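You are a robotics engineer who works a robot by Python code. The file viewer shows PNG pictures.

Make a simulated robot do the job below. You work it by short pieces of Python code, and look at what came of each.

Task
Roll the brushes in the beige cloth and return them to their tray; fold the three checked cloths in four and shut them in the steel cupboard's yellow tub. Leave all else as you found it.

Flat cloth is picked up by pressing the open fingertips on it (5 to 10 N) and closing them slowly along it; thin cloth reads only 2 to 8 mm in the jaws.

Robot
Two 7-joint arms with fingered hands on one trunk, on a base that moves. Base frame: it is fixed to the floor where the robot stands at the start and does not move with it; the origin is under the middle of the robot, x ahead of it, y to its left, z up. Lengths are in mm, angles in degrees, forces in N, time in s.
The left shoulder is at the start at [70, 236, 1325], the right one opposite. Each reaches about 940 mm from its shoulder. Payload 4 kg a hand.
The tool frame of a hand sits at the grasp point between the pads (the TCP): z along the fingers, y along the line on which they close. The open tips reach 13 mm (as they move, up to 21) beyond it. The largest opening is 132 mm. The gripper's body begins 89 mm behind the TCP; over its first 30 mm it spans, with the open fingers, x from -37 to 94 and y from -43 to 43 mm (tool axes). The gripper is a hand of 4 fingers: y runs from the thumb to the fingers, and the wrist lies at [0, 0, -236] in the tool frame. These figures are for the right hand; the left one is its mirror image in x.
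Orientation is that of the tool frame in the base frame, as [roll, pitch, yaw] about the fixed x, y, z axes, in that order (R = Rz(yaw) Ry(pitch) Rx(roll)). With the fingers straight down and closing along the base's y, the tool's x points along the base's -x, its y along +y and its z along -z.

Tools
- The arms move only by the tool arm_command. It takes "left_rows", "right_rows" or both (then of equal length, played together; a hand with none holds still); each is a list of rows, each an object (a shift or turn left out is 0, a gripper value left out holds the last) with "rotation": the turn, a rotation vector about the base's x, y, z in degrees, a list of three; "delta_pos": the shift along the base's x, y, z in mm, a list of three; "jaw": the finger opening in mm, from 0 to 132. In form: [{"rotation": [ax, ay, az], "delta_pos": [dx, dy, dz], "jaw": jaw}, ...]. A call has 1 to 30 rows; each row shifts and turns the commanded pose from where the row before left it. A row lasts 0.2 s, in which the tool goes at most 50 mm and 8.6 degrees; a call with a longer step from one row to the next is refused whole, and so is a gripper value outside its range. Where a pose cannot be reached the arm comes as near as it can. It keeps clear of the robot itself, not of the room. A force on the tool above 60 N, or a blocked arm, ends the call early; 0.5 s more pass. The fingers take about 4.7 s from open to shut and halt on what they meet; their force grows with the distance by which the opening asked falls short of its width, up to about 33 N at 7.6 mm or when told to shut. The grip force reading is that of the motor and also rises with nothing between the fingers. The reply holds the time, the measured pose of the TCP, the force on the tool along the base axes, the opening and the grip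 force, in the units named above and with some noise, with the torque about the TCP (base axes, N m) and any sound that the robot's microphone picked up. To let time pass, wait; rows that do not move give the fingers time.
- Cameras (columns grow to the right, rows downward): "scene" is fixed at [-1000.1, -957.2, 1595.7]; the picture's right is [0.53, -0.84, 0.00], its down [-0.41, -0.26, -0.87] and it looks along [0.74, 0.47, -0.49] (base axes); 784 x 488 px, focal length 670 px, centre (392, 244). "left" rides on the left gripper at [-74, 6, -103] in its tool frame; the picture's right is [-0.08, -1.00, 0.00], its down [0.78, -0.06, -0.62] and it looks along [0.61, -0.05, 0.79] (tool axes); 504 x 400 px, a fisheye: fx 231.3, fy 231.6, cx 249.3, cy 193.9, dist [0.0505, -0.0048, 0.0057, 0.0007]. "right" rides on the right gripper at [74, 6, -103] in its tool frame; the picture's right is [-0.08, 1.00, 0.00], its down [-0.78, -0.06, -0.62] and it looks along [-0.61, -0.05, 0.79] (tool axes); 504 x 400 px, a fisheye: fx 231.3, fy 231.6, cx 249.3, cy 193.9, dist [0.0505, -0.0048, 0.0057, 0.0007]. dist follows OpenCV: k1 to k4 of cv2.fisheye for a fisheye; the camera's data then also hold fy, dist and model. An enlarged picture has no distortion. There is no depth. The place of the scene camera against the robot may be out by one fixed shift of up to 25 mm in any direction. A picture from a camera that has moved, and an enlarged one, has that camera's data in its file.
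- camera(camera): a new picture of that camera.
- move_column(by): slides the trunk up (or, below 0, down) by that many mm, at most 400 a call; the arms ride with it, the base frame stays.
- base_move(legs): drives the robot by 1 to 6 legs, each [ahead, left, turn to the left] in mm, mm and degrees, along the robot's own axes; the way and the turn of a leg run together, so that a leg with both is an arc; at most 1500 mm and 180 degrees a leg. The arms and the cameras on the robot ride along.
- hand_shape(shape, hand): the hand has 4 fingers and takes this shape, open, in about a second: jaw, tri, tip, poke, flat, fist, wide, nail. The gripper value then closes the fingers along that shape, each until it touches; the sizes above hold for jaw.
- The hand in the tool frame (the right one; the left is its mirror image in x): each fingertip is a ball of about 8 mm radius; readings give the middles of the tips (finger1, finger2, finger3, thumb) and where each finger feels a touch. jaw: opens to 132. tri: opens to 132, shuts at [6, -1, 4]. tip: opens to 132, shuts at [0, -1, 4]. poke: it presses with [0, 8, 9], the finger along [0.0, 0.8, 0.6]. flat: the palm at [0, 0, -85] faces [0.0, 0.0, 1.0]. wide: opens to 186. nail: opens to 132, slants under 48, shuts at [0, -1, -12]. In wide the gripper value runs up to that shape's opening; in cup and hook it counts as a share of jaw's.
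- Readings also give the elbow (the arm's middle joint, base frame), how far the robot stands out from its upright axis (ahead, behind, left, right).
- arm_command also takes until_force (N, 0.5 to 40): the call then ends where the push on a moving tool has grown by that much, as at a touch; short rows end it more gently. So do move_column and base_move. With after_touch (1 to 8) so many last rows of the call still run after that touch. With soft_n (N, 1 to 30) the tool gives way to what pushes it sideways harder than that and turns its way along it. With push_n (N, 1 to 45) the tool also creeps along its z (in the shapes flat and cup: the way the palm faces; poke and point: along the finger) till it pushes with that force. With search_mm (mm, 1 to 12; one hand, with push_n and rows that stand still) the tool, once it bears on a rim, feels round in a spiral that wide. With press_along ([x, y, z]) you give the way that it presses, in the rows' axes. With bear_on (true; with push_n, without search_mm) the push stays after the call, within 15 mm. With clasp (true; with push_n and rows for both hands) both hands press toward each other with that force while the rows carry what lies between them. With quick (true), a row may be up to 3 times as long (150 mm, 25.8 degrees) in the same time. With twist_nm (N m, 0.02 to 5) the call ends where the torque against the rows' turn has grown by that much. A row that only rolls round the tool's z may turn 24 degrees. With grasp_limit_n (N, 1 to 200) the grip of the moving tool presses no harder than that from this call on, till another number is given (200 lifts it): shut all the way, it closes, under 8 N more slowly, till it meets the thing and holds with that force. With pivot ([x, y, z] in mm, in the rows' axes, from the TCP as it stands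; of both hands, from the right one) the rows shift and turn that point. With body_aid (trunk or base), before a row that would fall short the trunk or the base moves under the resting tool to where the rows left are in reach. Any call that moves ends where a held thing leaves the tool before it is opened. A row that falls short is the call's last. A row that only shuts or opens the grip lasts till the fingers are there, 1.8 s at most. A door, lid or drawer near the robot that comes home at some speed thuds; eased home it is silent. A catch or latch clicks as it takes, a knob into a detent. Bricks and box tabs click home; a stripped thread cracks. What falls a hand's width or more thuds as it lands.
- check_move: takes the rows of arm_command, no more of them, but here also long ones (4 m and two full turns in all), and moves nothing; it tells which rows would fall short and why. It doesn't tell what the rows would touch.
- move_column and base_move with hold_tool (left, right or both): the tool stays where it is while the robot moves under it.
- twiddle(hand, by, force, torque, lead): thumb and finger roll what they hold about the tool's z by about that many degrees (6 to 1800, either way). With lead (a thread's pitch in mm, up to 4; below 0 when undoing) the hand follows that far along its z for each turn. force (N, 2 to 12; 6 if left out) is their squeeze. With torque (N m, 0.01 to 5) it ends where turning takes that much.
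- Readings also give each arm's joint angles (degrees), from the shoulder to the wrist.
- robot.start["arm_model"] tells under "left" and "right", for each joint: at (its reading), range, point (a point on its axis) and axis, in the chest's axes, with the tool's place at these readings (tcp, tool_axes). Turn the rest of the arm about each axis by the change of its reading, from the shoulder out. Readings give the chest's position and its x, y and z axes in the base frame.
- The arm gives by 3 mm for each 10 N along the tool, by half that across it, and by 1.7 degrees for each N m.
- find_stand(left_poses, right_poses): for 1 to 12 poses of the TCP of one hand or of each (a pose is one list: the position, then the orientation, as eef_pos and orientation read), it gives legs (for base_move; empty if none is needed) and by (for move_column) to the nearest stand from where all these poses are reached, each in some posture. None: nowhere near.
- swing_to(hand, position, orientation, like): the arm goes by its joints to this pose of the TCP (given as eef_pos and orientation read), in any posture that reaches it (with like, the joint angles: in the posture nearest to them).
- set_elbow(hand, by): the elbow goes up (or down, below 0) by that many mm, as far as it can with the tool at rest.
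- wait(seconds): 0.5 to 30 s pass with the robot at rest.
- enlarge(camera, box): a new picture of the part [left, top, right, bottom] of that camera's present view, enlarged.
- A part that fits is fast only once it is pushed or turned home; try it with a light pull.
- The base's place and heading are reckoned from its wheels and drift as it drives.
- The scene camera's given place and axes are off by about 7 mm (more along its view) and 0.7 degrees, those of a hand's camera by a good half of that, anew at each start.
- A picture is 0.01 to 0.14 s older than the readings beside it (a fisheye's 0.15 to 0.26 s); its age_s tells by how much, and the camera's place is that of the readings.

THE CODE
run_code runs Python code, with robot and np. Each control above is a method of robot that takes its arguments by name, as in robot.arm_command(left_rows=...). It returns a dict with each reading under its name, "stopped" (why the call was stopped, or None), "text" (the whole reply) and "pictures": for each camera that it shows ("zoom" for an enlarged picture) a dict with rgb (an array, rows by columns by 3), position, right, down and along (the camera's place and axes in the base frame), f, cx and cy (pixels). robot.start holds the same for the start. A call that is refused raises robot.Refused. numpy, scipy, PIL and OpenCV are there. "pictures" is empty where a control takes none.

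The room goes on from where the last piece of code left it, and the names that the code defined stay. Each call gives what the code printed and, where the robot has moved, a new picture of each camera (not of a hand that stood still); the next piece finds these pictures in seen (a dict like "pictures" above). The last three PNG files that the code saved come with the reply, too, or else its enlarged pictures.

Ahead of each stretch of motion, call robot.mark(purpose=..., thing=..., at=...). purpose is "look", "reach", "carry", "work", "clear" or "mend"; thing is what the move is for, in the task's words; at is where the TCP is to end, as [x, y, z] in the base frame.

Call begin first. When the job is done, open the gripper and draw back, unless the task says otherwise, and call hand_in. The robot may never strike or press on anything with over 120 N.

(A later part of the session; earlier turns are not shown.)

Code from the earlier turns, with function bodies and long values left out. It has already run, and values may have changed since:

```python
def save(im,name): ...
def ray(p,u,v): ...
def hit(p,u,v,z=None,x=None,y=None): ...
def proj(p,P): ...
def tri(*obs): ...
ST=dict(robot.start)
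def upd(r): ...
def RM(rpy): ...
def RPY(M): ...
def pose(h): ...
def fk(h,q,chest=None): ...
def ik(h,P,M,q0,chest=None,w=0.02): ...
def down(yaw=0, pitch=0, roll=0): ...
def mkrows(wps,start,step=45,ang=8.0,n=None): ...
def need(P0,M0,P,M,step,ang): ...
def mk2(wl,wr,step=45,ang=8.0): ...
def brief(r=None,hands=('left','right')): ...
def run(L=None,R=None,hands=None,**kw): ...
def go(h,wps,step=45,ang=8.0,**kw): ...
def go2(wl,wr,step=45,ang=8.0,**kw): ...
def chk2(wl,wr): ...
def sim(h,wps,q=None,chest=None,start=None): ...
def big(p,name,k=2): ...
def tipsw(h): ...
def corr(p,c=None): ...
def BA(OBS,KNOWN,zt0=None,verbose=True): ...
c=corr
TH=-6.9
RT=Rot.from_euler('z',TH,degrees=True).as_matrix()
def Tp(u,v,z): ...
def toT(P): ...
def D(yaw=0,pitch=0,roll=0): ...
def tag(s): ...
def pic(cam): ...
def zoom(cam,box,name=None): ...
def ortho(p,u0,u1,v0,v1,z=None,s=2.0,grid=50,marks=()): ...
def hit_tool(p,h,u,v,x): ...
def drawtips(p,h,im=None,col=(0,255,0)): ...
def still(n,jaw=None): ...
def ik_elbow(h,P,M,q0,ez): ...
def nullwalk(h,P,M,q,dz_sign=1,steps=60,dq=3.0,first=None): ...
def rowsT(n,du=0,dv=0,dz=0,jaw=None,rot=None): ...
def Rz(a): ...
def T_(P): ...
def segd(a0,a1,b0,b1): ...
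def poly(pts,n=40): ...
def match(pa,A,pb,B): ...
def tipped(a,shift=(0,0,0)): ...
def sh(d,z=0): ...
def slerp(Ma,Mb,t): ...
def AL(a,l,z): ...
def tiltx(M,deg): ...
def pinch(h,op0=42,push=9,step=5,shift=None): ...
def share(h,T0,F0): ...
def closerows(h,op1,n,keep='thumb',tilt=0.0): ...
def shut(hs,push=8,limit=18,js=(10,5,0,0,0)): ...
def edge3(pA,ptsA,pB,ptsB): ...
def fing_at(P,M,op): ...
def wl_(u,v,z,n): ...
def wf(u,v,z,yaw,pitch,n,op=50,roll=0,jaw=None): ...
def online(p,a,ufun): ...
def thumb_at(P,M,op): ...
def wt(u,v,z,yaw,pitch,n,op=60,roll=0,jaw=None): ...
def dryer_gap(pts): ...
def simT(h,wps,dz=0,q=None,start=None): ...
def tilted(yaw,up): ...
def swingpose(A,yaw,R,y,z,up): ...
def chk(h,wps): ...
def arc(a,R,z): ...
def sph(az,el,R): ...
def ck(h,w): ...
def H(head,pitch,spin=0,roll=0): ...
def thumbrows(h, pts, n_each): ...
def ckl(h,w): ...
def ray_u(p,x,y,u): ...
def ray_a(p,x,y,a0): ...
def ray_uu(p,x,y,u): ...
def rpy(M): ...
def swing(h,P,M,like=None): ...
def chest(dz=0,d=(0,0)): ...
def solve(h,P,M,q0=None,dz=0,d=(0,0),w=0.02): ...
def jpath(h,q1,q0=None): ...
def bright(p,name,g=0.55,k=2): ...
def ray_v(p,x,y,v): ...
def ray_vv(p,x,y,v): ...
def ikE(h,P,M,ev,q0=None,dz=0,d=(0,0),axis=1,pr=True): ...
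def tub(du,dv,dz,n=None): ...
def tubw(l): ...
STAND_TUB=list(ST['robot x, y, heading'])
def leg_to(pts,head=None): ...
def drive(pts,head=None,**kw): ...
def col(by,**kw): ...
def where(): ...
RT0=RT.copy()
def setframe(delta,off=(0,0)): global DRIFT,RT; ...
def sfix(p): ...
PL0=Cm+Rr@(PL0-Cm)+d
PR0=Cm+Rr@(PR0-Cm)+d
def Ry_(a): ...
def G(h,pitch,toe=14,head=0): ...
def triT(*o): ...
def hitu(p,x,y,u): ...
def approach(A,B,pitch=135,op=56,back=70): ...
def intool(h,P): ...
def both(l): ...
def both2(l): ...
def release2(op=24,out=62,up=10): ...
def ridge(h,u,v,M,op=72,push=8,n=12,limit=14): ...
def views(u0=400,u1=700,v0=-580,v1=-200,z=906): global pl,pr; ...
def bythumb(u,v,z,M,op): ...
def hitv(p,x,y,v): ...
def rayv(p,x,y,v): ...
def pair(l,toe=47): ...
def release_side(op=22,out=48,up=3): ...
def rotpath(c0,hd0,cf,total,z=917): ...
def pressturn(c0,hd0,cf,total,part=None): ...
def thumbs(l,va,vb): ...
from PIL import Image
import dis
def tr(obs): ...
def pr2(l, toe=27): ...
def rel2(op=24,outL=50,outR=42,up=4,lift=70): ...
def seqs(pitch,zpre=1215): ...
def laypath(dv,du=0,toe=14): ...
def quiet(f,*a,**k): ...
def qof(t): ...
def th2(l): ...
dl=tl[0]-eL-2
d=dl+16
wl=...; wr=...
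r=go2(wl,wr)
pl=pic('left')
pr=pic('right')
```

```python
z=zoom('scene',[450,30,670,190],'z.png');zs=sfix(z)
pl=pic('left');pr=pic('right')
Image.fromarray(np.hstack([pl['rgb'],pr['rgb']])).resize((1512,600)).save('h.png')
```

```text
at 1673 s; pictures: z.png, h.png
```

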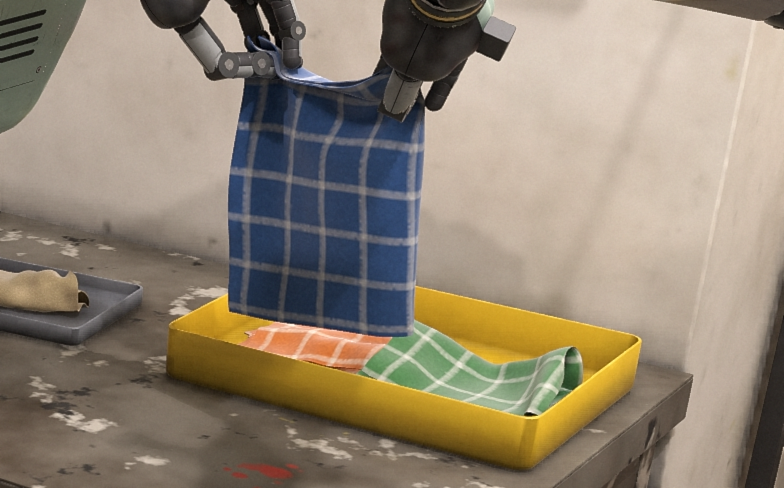

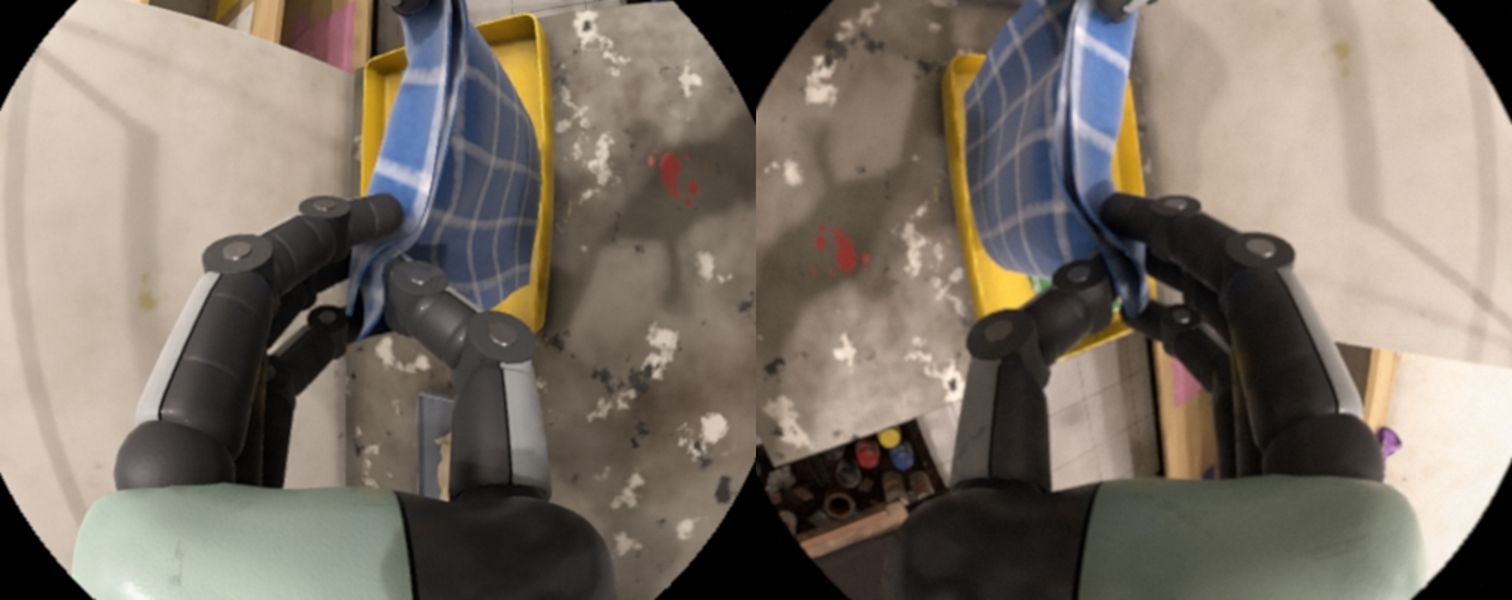

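```python
print(tr([(c(pl),353,190),(c(pr),139,62)]),tr([(c(pr),161,177),(c(zs),412,336)]),tr([(c(pr),139,62),(c(zs),229,312)]))
print('rim',[np.round(T_(hit(c(p),x,y,z=950))) for p,x,y in ((pl,357,10),(pl,364,220),(pr,130,38),(pl,243,42))])
```

```text
(array([ 685.6, -171. ,  995.1]), [0.7, 0.7]) (array([ 725.6, -350. ,  973.8]), [19.9, 19.9]) (array([ 698. , -183.2,  976.2]), [20.5, 20.5])
rim [array([ 706., -459.,  950.]), array([ 672., -122.,  950.]), array([ 685., -111.,  950.]), array([ 956., -447.,  950.])]
at 1673 s; pictures: none, as the robot has not moved
```

```python
L_=[]
for u,zz,du,dv_,p,n in ((708,1185,-6,2,44,4),(712,1130,-6,3,44,4),(748,1119,-3,6,45,3),(786,1098,2,9,46,3),(817,1068,7,11,48,3),(843,1036,10,13,51,3)):
    L_.append((u,-194+dv_,zz,u+du,-319+dv_,zz-1,p,0,n))
wl,wr=pr2(L_)
simT('left',wl[-2:])
r=chk2(wl,wr);assert 'short' not in r['text']
robot.mark(purpose='work',thing='blue checked cloth',at=[float(x) for x in wl[-1][0]])
r=go2(wl,wr)
where()
z=zoom('scene',[470,60,650,180],'z.png');zs=sfix(z)
views(660,940,-400,-100,914)
```

```text
[ 817. -183. 1068.] [ 62.  30. -81.  79. -21. -21.  99.] 0.0 0.0 elbow [ 420.  167. 1309.] [268, 238]
[ 843. -181. 1036.] [ 60.  25. -83.  69. -14. -15.  93.] 0.0 0.0 elbow [ 423.  143. 1294.] [255, 220]
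every row is in reach
left fingertips at the last pose, as now bent (base frame): [[814.0, -270.0, 1040.0], [836.0, -253.0, 1041.0], [833.0, -231.0, 1025.0], [822.0, -251.0, 1029.0]]
right fingertips at the last pose, as now bent (base frame): [[817.0, -352.0, 1038.0], [835.0, -372.0, 1038.0], [832.0, -394.0, 1026.0], [822.0, -372.0, 1026.0]]
l p [824.8, -249.3, 1036.5] o [125.7, 16.5, 64.0] F [0.1, 0.1, -0.1] op 0.0 g 13.3 q [59, 26, -82, 70, -14, -16, 92]
r p [823.6, -374.8, 1034.9] o [125.6, -16.7, 107.0] F [-0.4, 0.1, 0.0] op 0.0 g 12.9 q [62, 33, -88, 71, -11, -11, 97]
  > left joints allow a turn about the tool's z of: [310.0, -160.0]
  > right joints allow a turn about the tool's z of: [170.0, -310.0]
  > stops so far: 4, the hardest at 64 N
L [ 842.1 -182.3 1036.5] R [ 851.  -307.5 1034.9] eL [ 415.  143. 1292.] eR [ 421. -615. 1313.] ch [  76. -223. 1455.] 04:25
at 1678 s; pictures: scene, right, left, z.png, o.png
```

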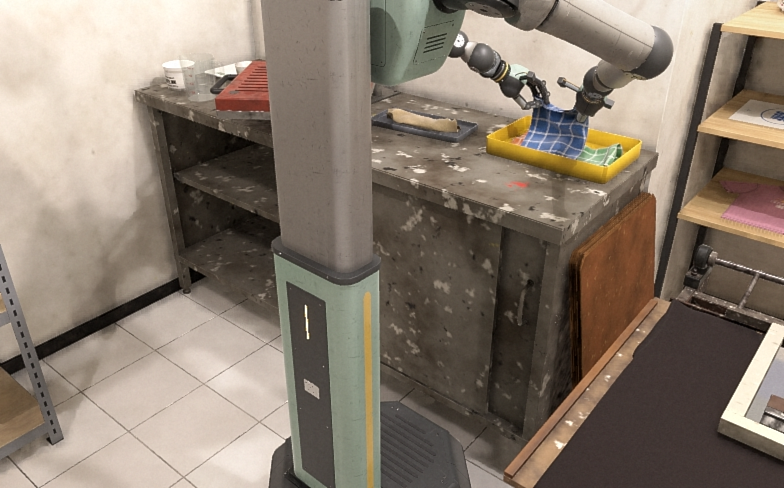

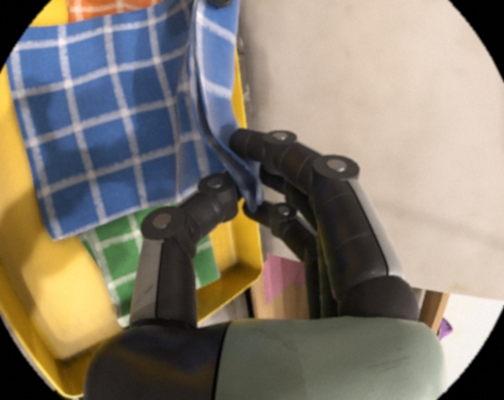

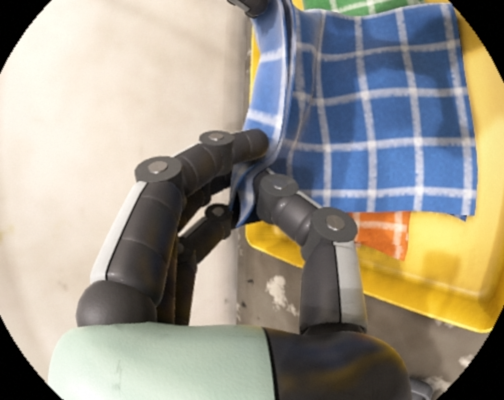

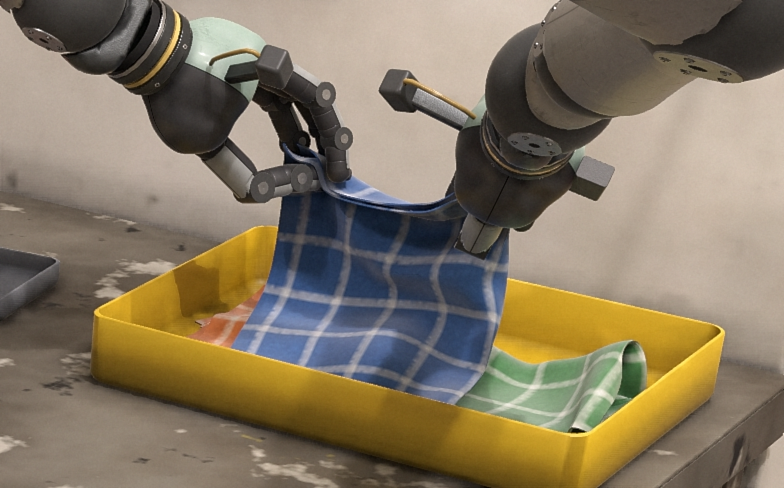

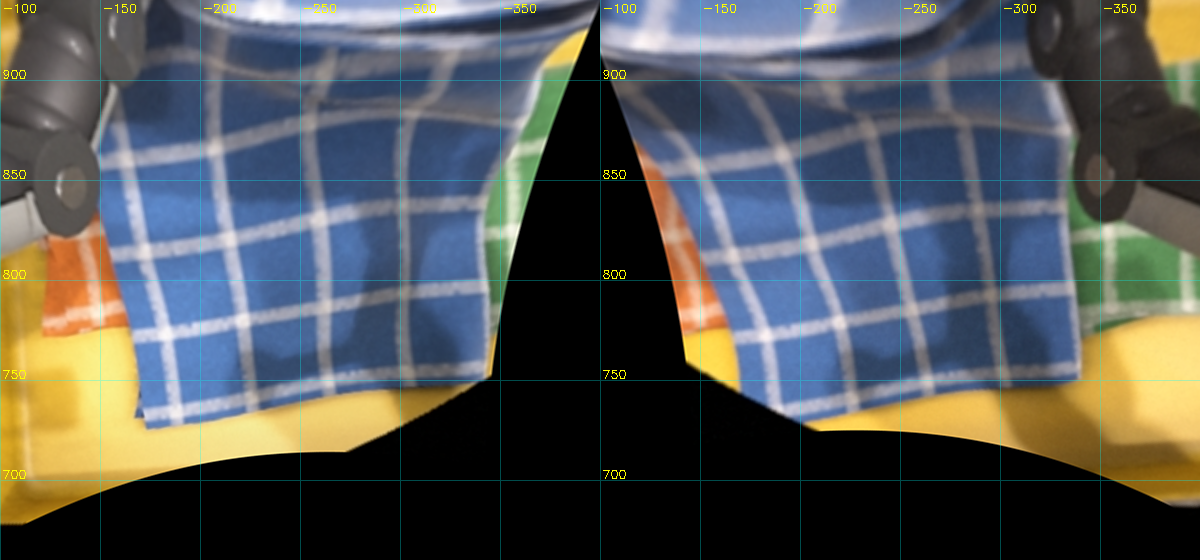

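```python
wl,wr=pr2([(826,-186,1024,838,-310,1024,53,0,2),(790,-194,1003,805,-317,1004,55,0,3),(749,-201,981,767,-323,981,56,0,4)])
r=chk2(wl,wr);assert 'short' not in r['text']
robot.mark(purpose='work',thing='blue checked cloth',at=[float(x) for x in wl[-1][0]])
r=go2(wl,wr)
where()
z=zoom('scene',[470,80,650,200],'z.png');zs=sfix(z)
views(660,940,-400,-100,914)
```

```text
every row is in reach
left fingertips at the last pose, as now bent (base frame): [[719.0, -281.0, 983.0], [741.0, -265.0, 986.0], [740.0, -242.0, 970.0], [728.0, -262.0, 973.0]]
right fingertips at the last pose, as now bent (base frame): [[732.0, -361.0, 983.0], [750.0, -380.0, 985.0], [748.0, -403.0, 972.0], [738.0, -381.0, 972.0]]
l p [729.8, -260.8, 981.1] o [121.1, 14.9, 62.4] F [-0.1, 0.3, -0.4] op 0.0 g 13.0 q [48, 30, -88, 83, 5, -24, 83]
r p [738.5, -383.4, 981.7] o [121.0, -14.6, 108.1] F [-0.5, -0.3, -0.3] op 0.0 g 13.3 q [52, 40, -92, 83, 6, -17, 88]
  > left joints allow a turn about the tool's z of: [300.0, -160.0]
  > right joints allow a turn about the tool's z of: [160.0, -290.0]
  > stops so far: 4, the hardest at 64 N
L [ 748.4 -201.4  981.1] R [ 766.9 -322.9  981.7] eL [ 369.  167. 1247.] eR [ 372. -654. 1281.] ch [  75. -223. 1456.] 04:26
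at 1681 s; pictures: scene, right, left, z.png, o.png
```

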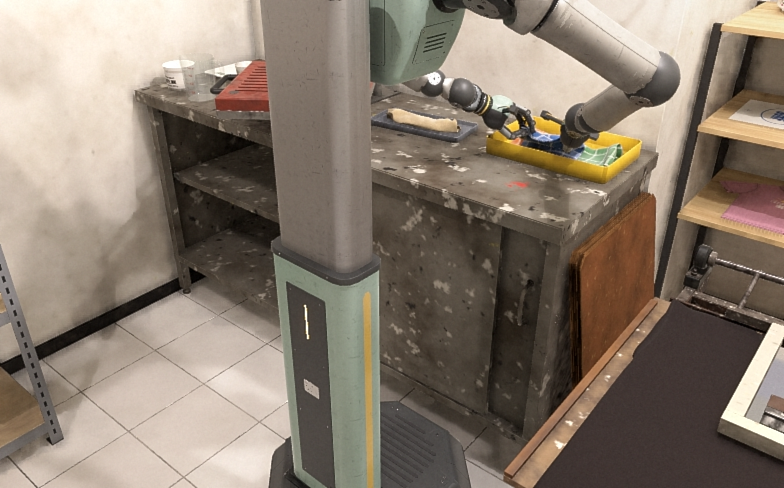

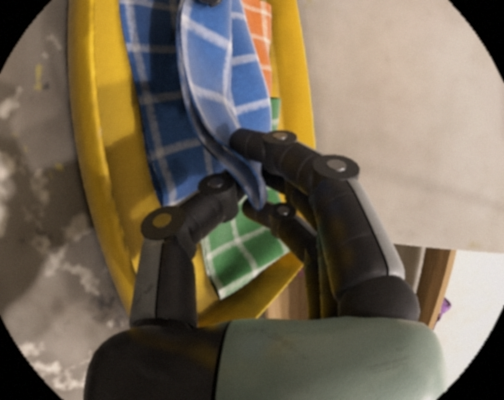

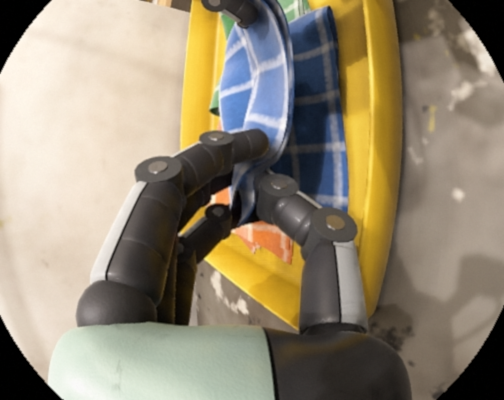

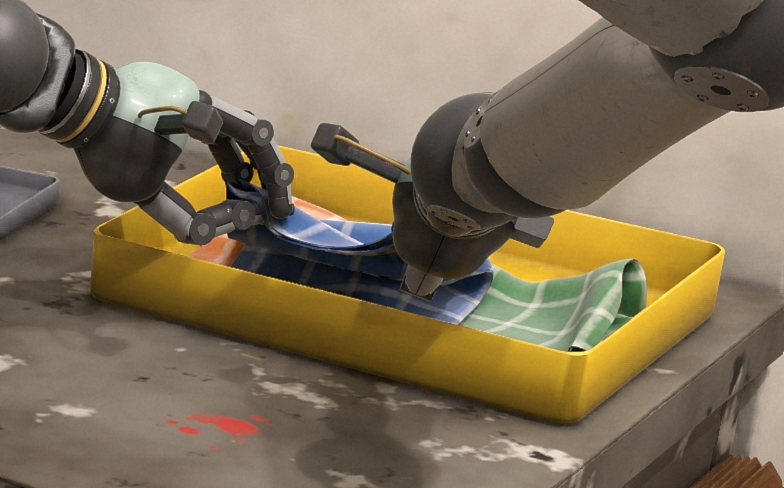

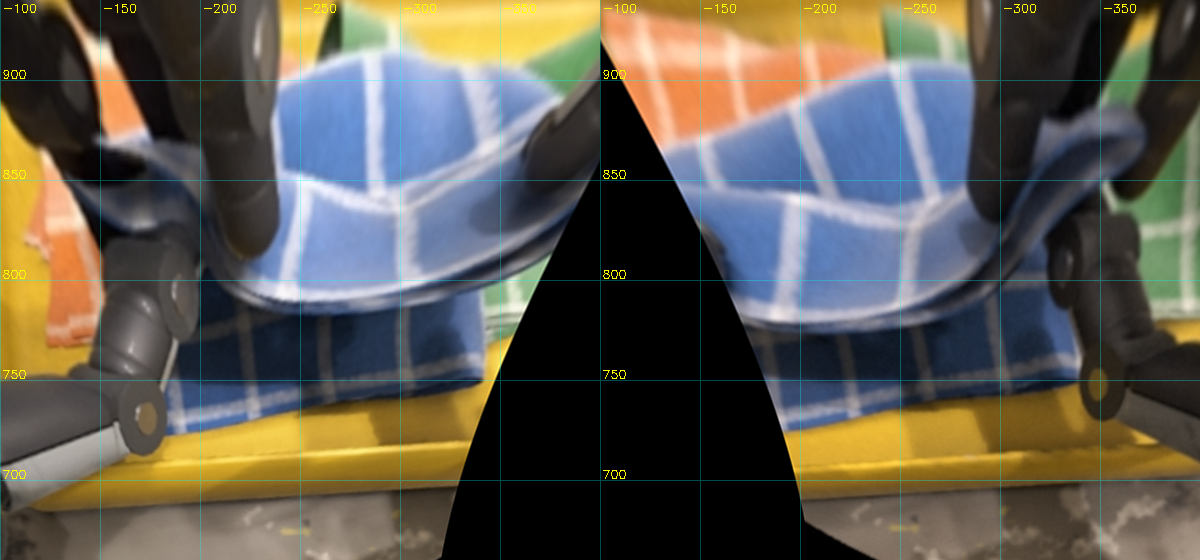

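```python
wl,wr=rel2(op=24,outL=45,outR=45,up=4,lift=70)
r=chk2(wl,wr);assert 'short' not in r['text']
robot.mark(purpose='clear',thing='blue checked cloth',at=[float(x) for x in wl[-1][0]])
r=go2(wl,wr)
where()
z=zoom('scene',[475,90,655,200],'z.png');zs=sfix(z)
views(660,980,-490,-90,925)
```

```text
every row is in reach
left fingertips at the last pose, as now bent (base frame): [[730.0, -222.0, 1063.0], [753.0, -206.0, 1066.0], [751.0, -183.0, 1050.0], [740.0, -203.0, 1054.0]]
right fingertips at the last pose, as now bent (base frame): [[734.0, -421.0, 1063.0], [752.0, -441.0, 1065.0], [750.0, -463.0, 1052.0], [740.0, -441.0, 1052.0]]
l p [740.9, -200.9, 1060.4] o [121.0, 14.9, 62.4] F [0.3, 0.3, 0.1] op 34.0 g 0.1 q [55, 42, -85, 95, -4, -25, 89]
r p [740.1, -443.2, 1061.7] o [121.1, -14.6, 108.1] F [0.2, 0.0, -0.2] op 34.8 g 0.0 q [60, 52, -91, 94, -2, -16, 93]
  > left joints allow a turn about the tool's z of: [290.0, -150.0]
  > right joints allow a turn about the tool's z of: [150.0, -290.0]
  > stops so far: 4, the hardest at 64 N
L [ 754.6 -140.8 1060.4] R [ 773.3 -382.4 1061.7] eL [ 359.  230. 1297.] eR [ 354. -709. 1335.] ch [  75. -223. 1454.] 04:26
at 1684 s; pictures: scene, right, left, z.png, o.png
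```

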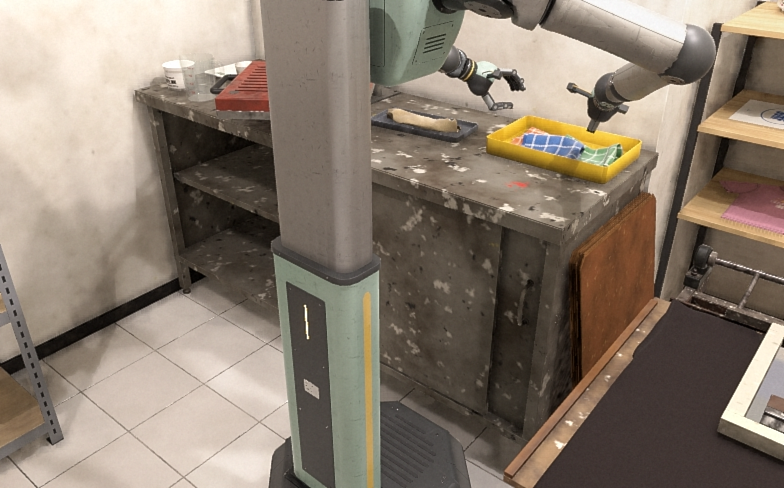

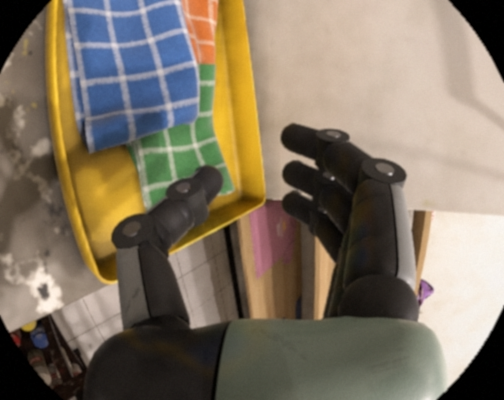

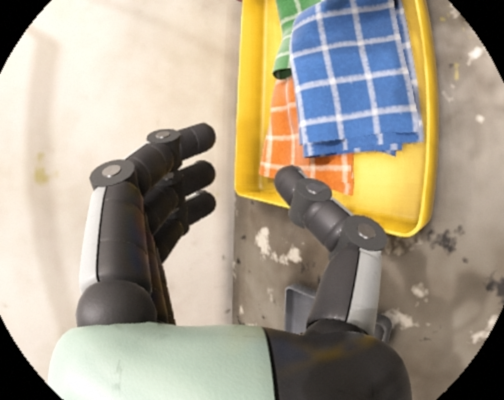

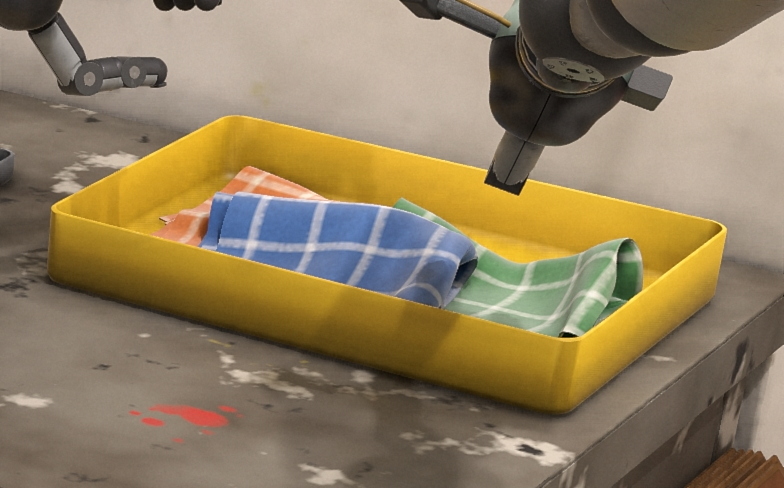

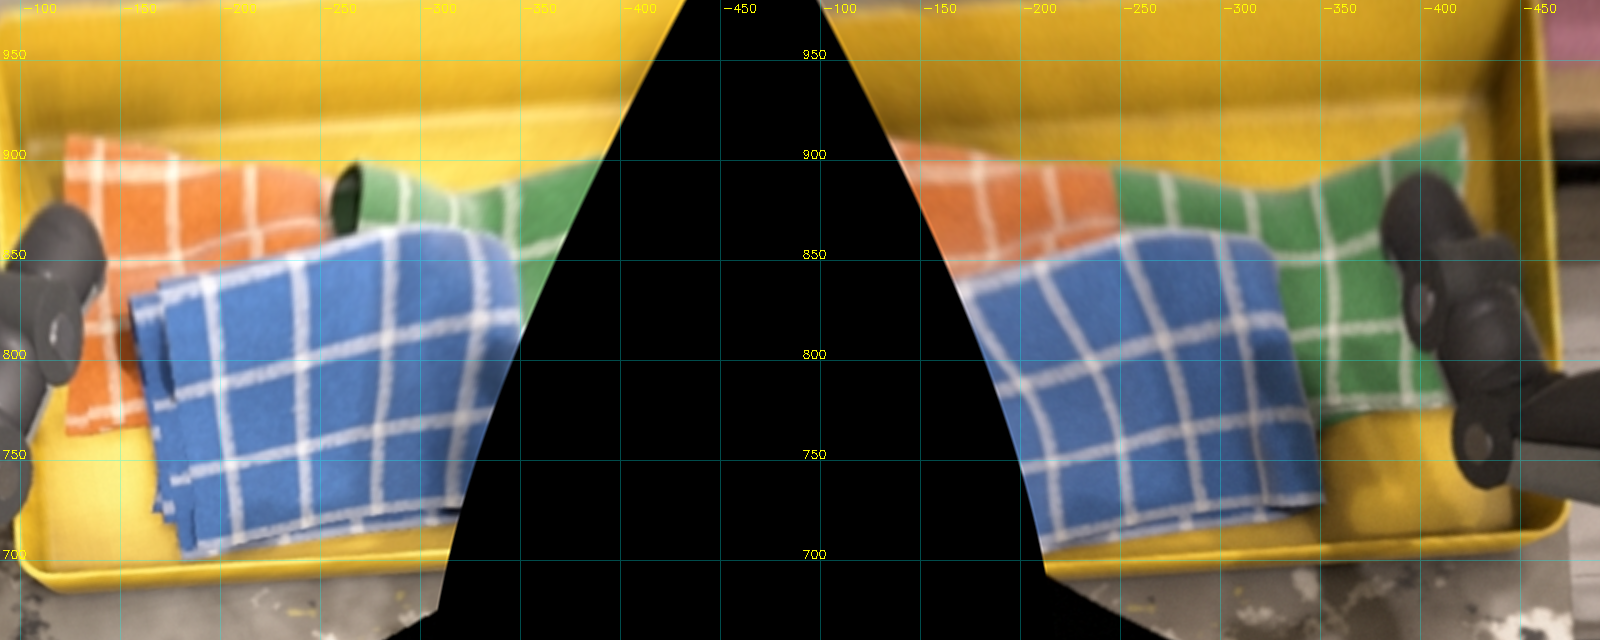

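```python
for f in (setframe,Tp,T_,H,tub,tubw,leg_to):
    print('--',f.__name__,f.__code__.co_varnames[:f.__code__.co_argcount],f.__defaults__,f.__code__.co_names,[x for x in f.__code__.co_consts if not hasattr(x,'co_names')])
dis.dis(setframe);dis.dis(Tp);dis.dis(T_)
print(RT,RT0,DRIFT,TH,STAND_TUB,PL0,PR0)
pl=pic('left');pr=pic('right')
Image.fromarray(np.hstack([pl['rgb'],pr['rgb']])).resize((1512,600)).save('h.png')
```

```text
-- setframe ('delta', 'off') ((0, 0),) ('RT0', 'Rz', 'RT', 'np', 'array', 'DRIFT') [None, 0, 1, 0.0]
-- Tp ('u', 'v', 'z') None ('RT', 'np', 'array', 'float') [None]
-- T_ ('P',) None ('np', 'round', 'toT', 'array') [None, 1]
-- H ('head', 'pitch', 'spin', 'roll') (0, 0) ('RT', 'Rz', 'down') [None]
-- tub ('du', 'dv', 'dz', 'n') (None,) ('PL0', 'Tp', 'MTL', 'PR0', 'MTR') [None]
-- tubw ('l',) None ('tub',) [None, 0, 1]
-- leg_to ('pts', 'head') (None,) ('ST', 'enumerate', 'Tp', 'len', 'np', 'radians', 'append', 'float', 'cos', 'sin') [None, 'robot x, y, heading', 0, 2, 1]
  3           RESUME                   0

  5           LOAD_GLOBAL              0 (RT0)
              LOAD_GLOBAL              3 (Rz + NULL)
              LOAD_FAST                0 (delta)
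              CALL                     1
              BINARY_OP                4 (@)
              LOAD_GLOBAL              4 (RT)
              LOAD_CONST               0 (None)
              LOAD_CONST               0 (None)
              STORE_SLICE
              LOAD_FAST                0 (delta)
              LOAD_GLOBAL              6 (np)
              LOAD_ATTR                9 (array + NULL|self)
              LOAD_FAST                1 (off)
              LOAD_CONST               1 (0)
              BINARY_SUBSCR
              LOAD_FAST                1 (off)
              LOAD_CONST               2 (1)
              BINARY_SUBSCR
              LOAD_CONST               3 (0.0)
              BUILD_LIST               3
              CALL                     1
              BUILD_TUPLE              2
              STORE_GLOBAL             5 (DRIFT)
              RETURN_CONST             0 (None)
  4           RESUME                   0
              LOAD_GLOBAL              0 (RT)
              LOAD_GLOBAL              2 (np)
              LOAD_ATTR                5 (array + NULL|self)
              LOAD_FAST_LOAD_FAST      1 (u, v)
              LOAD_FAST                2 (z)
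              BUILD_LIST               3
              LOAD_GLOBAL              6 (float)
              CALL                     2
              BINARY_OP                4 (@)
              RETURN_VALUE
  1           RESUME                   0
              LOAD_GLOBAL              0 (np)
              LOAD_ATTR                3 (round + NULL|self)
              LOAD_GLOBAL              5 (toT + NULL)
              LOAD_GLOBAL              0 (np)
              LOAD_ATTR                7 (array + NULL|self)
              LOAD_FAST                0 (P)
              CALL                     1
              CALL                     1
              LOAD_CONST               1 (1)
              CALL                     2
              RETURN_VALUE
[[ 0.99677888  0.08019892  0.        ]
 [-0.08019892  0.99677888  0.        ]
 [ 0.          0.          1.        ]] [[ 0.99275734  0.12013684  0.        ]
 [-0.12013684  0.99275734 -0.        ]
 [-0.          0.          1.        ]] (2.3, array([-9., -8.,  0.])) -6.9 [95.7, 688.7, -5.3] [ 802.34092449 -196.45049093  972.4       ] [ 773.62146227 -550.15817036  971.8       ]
at 1684 s; pictures: h.png
```

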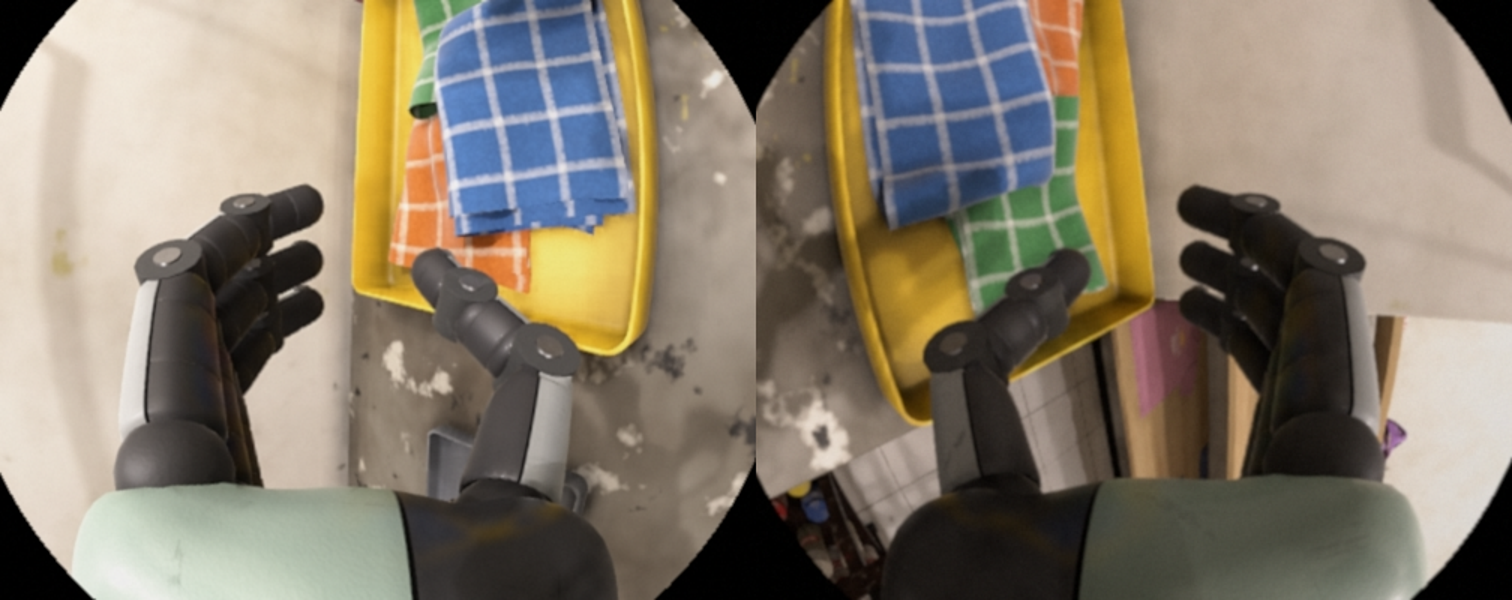

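```python
for nm,p,x,y,z_ in (('RL',pl,238,194,950),('Lw',pl,272,203,950),('Lw2',pl,392,235,950),('F1',pl,437,130,950),('F2',pl,435,30,950),('B1',pl,238,130,950),('B2',pl,241,10,950),('Rw',pr,125,281,950),('Rw2',pr,203,240,950),('Rw3',pr,255,210,950),('F3',pr,48,67,950),('F4',pr,85,240,950),('B3',pr,261,160,950),
  ('wall',pl,233,213,905),('wall',pl,232,313,905),('tr',pr,10,318,905),('tr',pr,109,287,905)):
    print(nm,np.round(T_(hit(c(p),x,y,z=z_))))
print(ST['robot x, y, heading'])
```

```text
RL [924. -93. 950.]
Lw [851. -97. 950.]
Lw2 [ 706. -104.  950.]
F1 [ 684. -188.  950.]
F2 [ 685. -265.  950.]
B1 [ 935. -184.  950.]
B2 [ 956. -386.  950.]
Rw [ 730. -465.  950.]
Rw2 [ 827. -459.  950.]
Rw3 [ 929. -451.  950.]
F3 [ 693. -288.  950.]
F4 [ 706. -418.  950.]
B3 [ 953. -382.  950.]
wall [1003.  -38.  905.]
wall [987. 186. 905.]
tr [ 622. -477.  905.]
tr [ 725. -488.  905.]
[52.2, -227.9, -3.2]
at 1684 s; pictures: none, as the robot has not moved
```

```python
setframe(5.8,(0,0))
OFF=np.array([-13,-19.5,0.])
def Tp(u,v,z): return RT@(np.array([u,v,z],float)+OFF)
def toT(P): return RT.T@np.array(P,float)-OFF
where()
for nm,p,x,y,z_ in (('RL',pl,238,194,950),('Lw2',pl,392,235,950),('F2',pl,435,30,950),('B2',pl,241,10,950),('Rw',pr,125,281,950),('Rw3',pr,255,210,950),('F4',pr,85,240,950),('B3',pr,261,160,950)):
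    print(nm,np.round(T_(hit(c(p),x,y,z=z_))))
print(leg_to([(72,-309)]))
robot.mark(purpose='reach',thing='yellow tub',at=[float(x) for x in Tp(815,-131,931)])
drive([(72,-309)])
where()
MTL=H(0,43,0);MTR=H(0,43,180)
wl=[(Tp(790,-118,990),MTL,36)];wr=[(Tp(790,-500,990),MTR,36)]
simT('left',wl+[(Tp(815,-118,931),MTL,36)]);simT('right',wr+[(Tp(815,-500,931),MTR,36)])
r=chk2(wl,wr)
```

```text
L [ 757.6 -167.1 1060.4] R [ 761.5 -409.4 1061.7] eL [ 385.  227. 1297.] eR [ 323. -710. 1335.] ch [  74. -208. 1454.] 04:28
RL [ 930. -130.  950.]
Lw2 [ 712. -127.  950.]
F2 [ 681. -287.  950.]
B2 [ 943. -425.  950.]
Rw [ 713. -489.  950.]
Rw3 [ 913. -488.  950.]
F4 [ 692. -441.  950.]
B3 [ 941. -420.  950.]
[[6.157504664803024, -101.48663094617149, 0.0]]
l p [741.0, -303.9, 1060.5] o [121.1, 14.8, 62.5] F [0.7, 0.2, -0.1] op 34.0 g 0.0 q [55, 42, -85, 95, -4, -25, 89]
r p [740.5, -546.2, 1061.3] o [121.1, -14.7, 108.2] F [0.0, -0.3, -0.3] op 34.8 g 0.0 q [60, 52, -91, 94, -2, -16, 93]
  > stops so far: 4, the hardest at 64 N
base T [  67.2 -308. ] -3.3 chest [  76.  -312.1 1454.8]
L [ 759.7 -270.1 1060.5] R [ 763.8 -512.4 1061.3] eL [ 387.  125. 1297.] eR [ 326. -811. 1335.] ch [  76. -312. 1455.] 04:28
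[ 790. -118.  990.] [ 32.  33. -45.  85. -22. -52. 161.] 0.0 0.0 elbow [ 340.   84. 1210.] [225, 200]
[ 815. -118.  931.] [ 35.  28. -51.  70. -13. -43. 156.] 0.0 0.0 elbow [ 357.   55. 1206.] [224, 193]
[ 790. -500.  990.] [ 41.  30. -57.  80. -24. -50. 168.] 0.0 0.0 elbow [ 349. -707. 1230.] [859, 666]
[ 815. -500.  931.] [ 43.  24. -62.  65. -15. -41. 163.] 0.0 0.0 elbow [ 365. -673. 1224.] [836, 663]
every row is in reach
left fingertips at the last pose, as now bent (base frame): [[795.0, -127.0, 1003.0], [778.0, -126.0, 987.0], [761.0, -126.0, 971.0], [776.0, -177.0, 988.0]]
right fingertips at the last pose, as now bent (base frame): [[786.0, -558.0, 1002.0], [769.0, -558.0, 986.0], [753.0, -558.0, 971.0], [769.0, -506.0, 988.0]]
at 1686 s; pictures: scene, right, left
```

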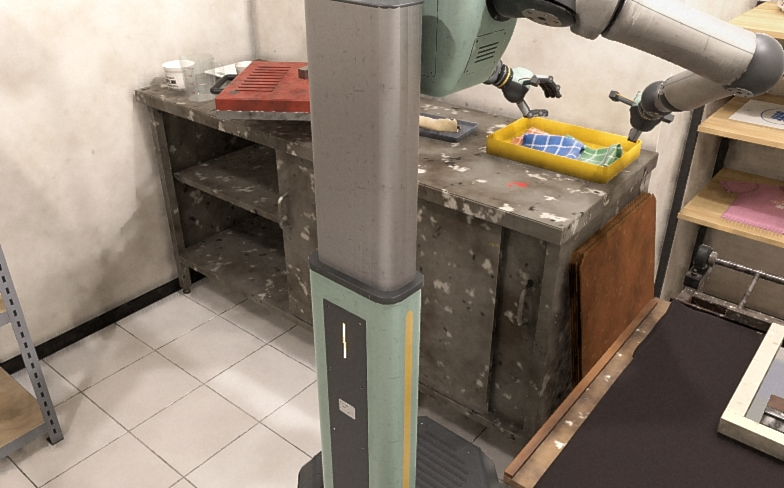

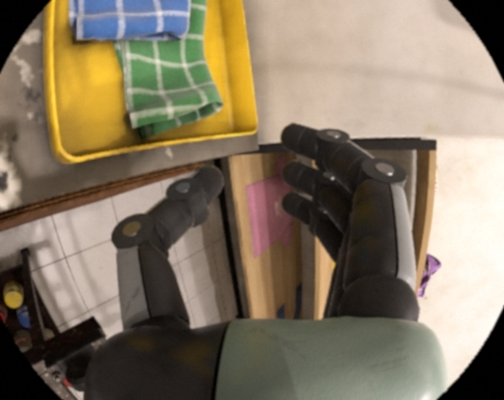

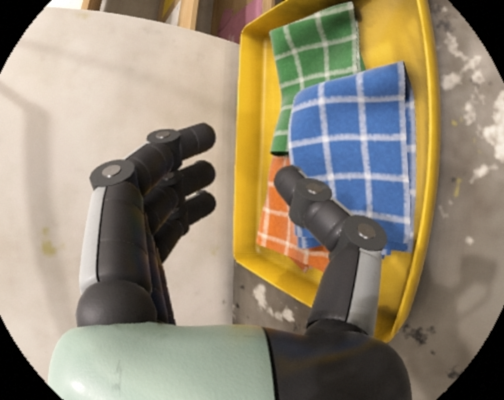

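```python
r=go2(wl,wr)
where()
a=zoom('left',[100,60,400,330],'a.png');b=zoom('right',[104,60,404,330],'b.png')
pl=pic('left');pr=pic('right')
```

```text
l p [774.6, -150.3, 991.2] o [-180.0, 43.1, 178.9] F [-1.2, 0.8, 0.9] op 35.5 g 0.0 q [28, 30, -38, 86, -20, -54, 153]
r p [766.8, -533.2, 989.9] o [179.8, -42.8, -1.1] F [-0.5, 0.9, -0.6] op 36.5 g 0.0 q [34, 26, -46, 81, -20, -53, 155]
  > left joints allow a turn about the tool's z of: [360.0, -100.0]
  > right joints allow a turn about the tool's z of: [90.0, -360.0]
  > stops so far: 4, the hardest at 64 N
L [ 790.3 -115.9  991.2] R [ 789.9 -498.9  989.9] eL [ 323.   72. 1192.] eR [ 326. -687. 1202.] ch [  76. -309. 1455.] 04:28
at 1690 s; pictures: scene, right, left, a.png, b.png
```

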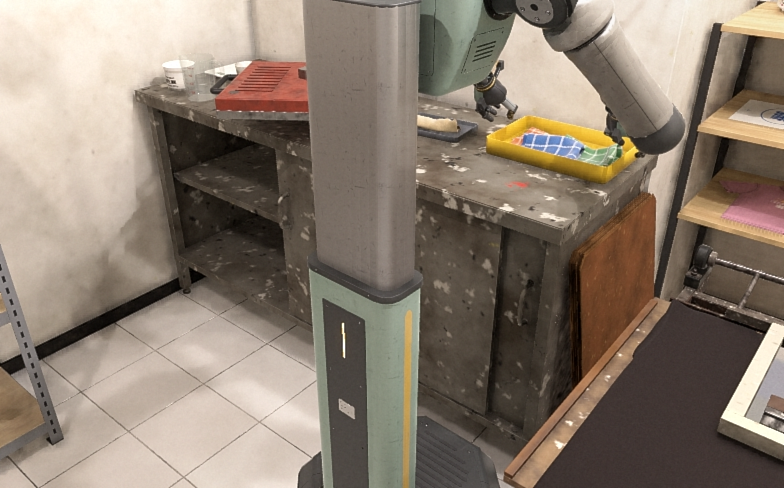

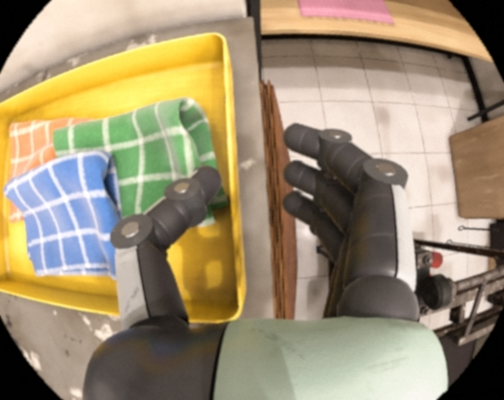

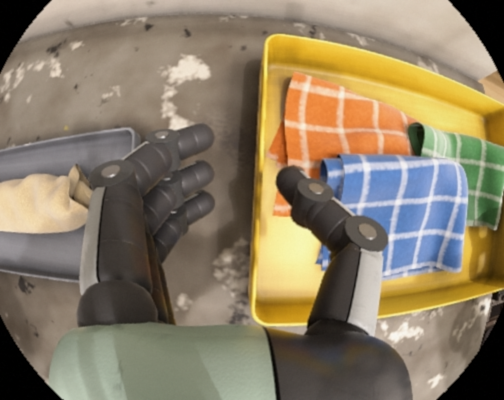

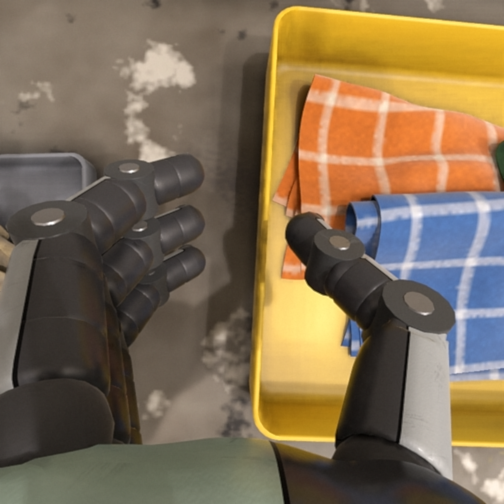

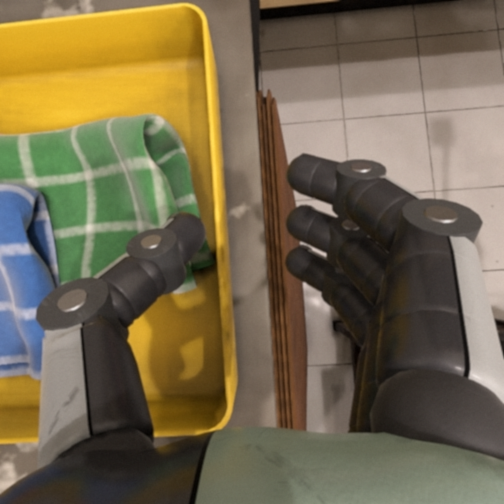

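```python
o={}
for nm,p,x,y in (('L1',pl,262,100),('L2',pl,255,200),('L3',pl,252,300),('Lrear',pl,290,35),('Lfront',pl,280,325),('R1',pr,231,80),('R2',pr,238,180),('R3',pr,244,290),('Rrear',pr,205,35),('Rfront',pr,205,322)):
    o[nm]=T_(hit(c(p),x,y,z=950));print(nm,np.round(o[nm]))
uL=(o['Lrear'][0]+o['Lfront'][0])/2;uR=(o['Rrear'][0]+o['Rfront'][0])/2
vL=np.interp(uL,[o[k][0] for k in ('L3','L2','L1')],[o[k][1] for k in ('L3','L2','L1')]);vR=np.interp(uR,[o[k][0] for k in ('R3','R2','R1')],[o[k][1] for k in ('R3','R2','R1')])
print(uL,vL,uR,vR)
assert abs(vL+128)<10 and abs(vR+488)<10 and abs(uL-815)<20 and abs(uR-815)<20
gL,gR=vL-3,vR+3
wl=[(Tp(uL-6,gL+15,962),MTL,36,2),(Tp(uL,gL+15,932),MTL,36,3)];wr=[(Tp(uR-6,gR-15,962),MTR,36,2),(Tp(uR,gR-15,932),MTR,36,3)]
r=go2(wl,wr,until_force=5)
where()
a=zoom('left',[100,60,400,330],'a.png');b=zoom('right',[104,60,404,330],'b.png')
```

```text
L1 [ 862. -125.  950.]
L2 [ 783. -124.  950.]
L3 [ 708. -126.  950.]
Lrear [ 936. -148.  950.]
Lfront [ 687. -149.  950.]
R1 [ 878. -487.  950.]
R2 [ 795. -488.  950.]
R3 [ 714. -487.  950.]
Rrear [ 932. -464.  950.]
Rfront [ 688. -456.  950.]
811.5999999999999 -124.4312736443884 809.6500000000001 -487.8276839565742
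l p [796.1, -146.8, 931.8] o [-179.9, 43.1, 178.9] F [0.1, 0.0, -0.1] op 35.5 g 0.1 q [29, 24, -39, 72, -11, -45, 144]
r p [786.4, -534.2, 932.1] o [-179.7, -43.1, -0.8] F [-0.3, 1.3, 1.5] op 35.8 g 0.0 q [34, 21, -47, 67, -12, -44, 147]
  > left joints allow a turn about the tool's z of: [360.0, -100.0]
  > right joints allow a turn about the tool's z of: [90.0, -360.0]
  > stops so far: 4, the hardest at 64 N
L [ 811.8 -112.   931.8] R [ 809.5 -499.5  932.1] eL [ 332.   43. 1182.] eR [ 332. -658. 1193.] ch [  76. -308. 1455.] 04:29
at 1694 s; pictures: scene, right, left, a.png, b.png
```

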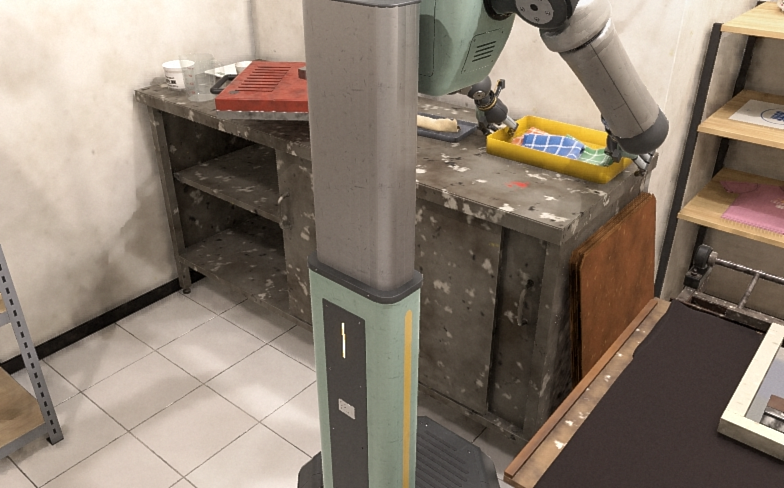

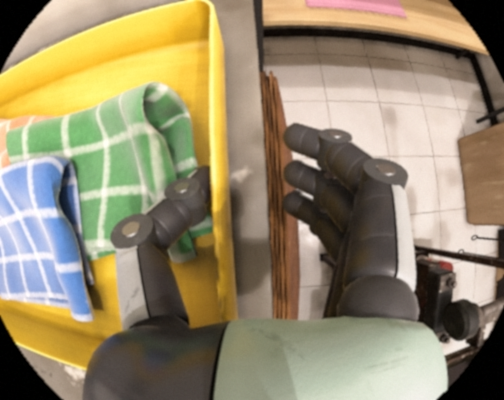

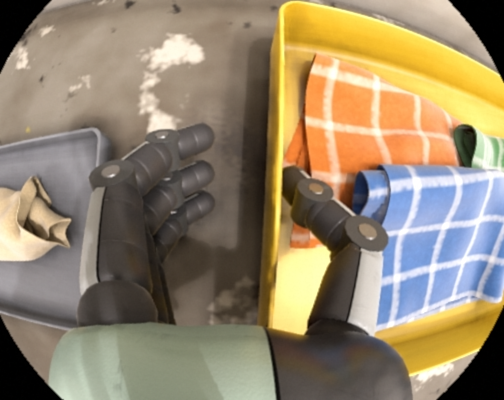

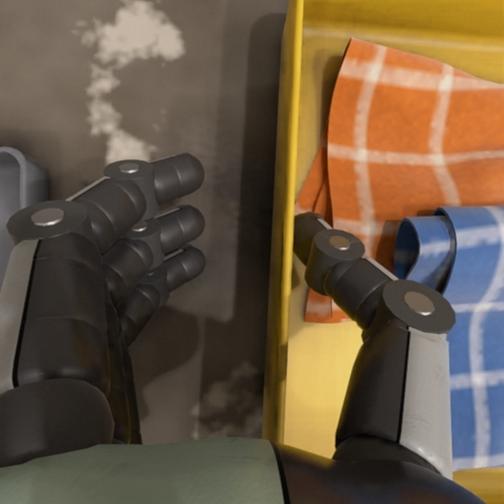

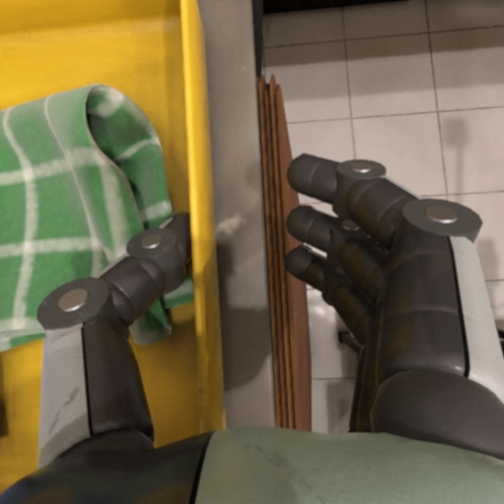

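```python
wl=[(Tp(811.6,-112-k,932),MTL,j,n) for k,j,n in ((9,18,3),(17,2,3),(17.5,0,3),(17.5,0,4))]
wr=[(Tp(809.6,-499.5+k,932),MTR,j,n) for k,j,n in ((9,18,3),(17,2,3),(17.5,0,3),(17.5,0,4))]
r=go2(wl,wr,grasp_limit_n=24)
GL=T_(pose('left')[0]);GR=T_(pose('right')[0]);print(GL,GR)
GC=(GL+GR)/2;GD=(GL-GR)/2
def TB(l):
    W=[[],[]]
    for t in l:
        u,v,z_=t[:3];n=t[3:4];hd=t[4] if len(t)>4 else 0
        d_=Rz(hd)@GD
        W[0].append((Tp(*(np.array([u,v,z_])+d_)),H(hd,43,0),0)+tuple(n));W[1].append((Tp(*(np.array([u,v,z_])-d_)),H(hd,43,180),0)+tuple(n))
    return W
wl,wr=TB([(GC[0],GC[1],950,3),(GC[0]-20,GC[1],985,3)])
robot.mark(purpose='carry',thing='yellow tub',at=[float(x) for x in Tp(680,900,576)])
r=go2(wl,wr)
where()
z=zoom('scene',[470,70,670,200],'z.png')
```

```text
l p [795.6, -165.8, 931.6] o [179.8, 43.0, 178.8] F [0.1, -0.2, 0.0] op 0.0 g 23.8 q [30, 23, -42, 72, -9, -47, 145]
r p [786.8, -523.8, 930.5] o [179.0, -43.0, -1.1] F [-0.7, -8.8, 0.6] op 12.0 g 24.4 q [35, 19, -49, 67, -9, -46, 146]
  > left joints allow a turn about the tool's z of: [360.0, -90.0]
  > right joints allow a turn about the tool's z of: [90.0, -360.0]
  > stops so far: 4, the hardest at 64 N
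[ 811.6 -131.   931.6] [ 809.7 -489.1  930.5]
l p [775.3, -161.2, 984.6] o [179.6, 42.8, 178.9] F [-0.1, 5.5, -1.9] op 0.0 g 23.9 q [26, 26, -36, 85, -16, -56, 147]
r p [766.2, -519.1, 984.1] o [-179.2, -42.7, -1.8] F [0.5, -5.1, -1.2] op 7.8 g 24.1 q [31, 22, -41, 80, -16, -54, 147]
  > left joints allow a turn about the tool's z of: [360.0, -100.0]
  > right joints allow a turn about the tool's z of: [90.0, -360.0]
  > stops so far: 4, the hardest at 64 N
L [ 791.3 -126.8  984.6] R [ 789.  -484.8  984.1] eL [ 320.   54. 1179.] eR [ 316. -666. 1184.] ch [  76. -309. 1455.] 04:30
at 1700 s; pictures: scene, right, left, z.png
```

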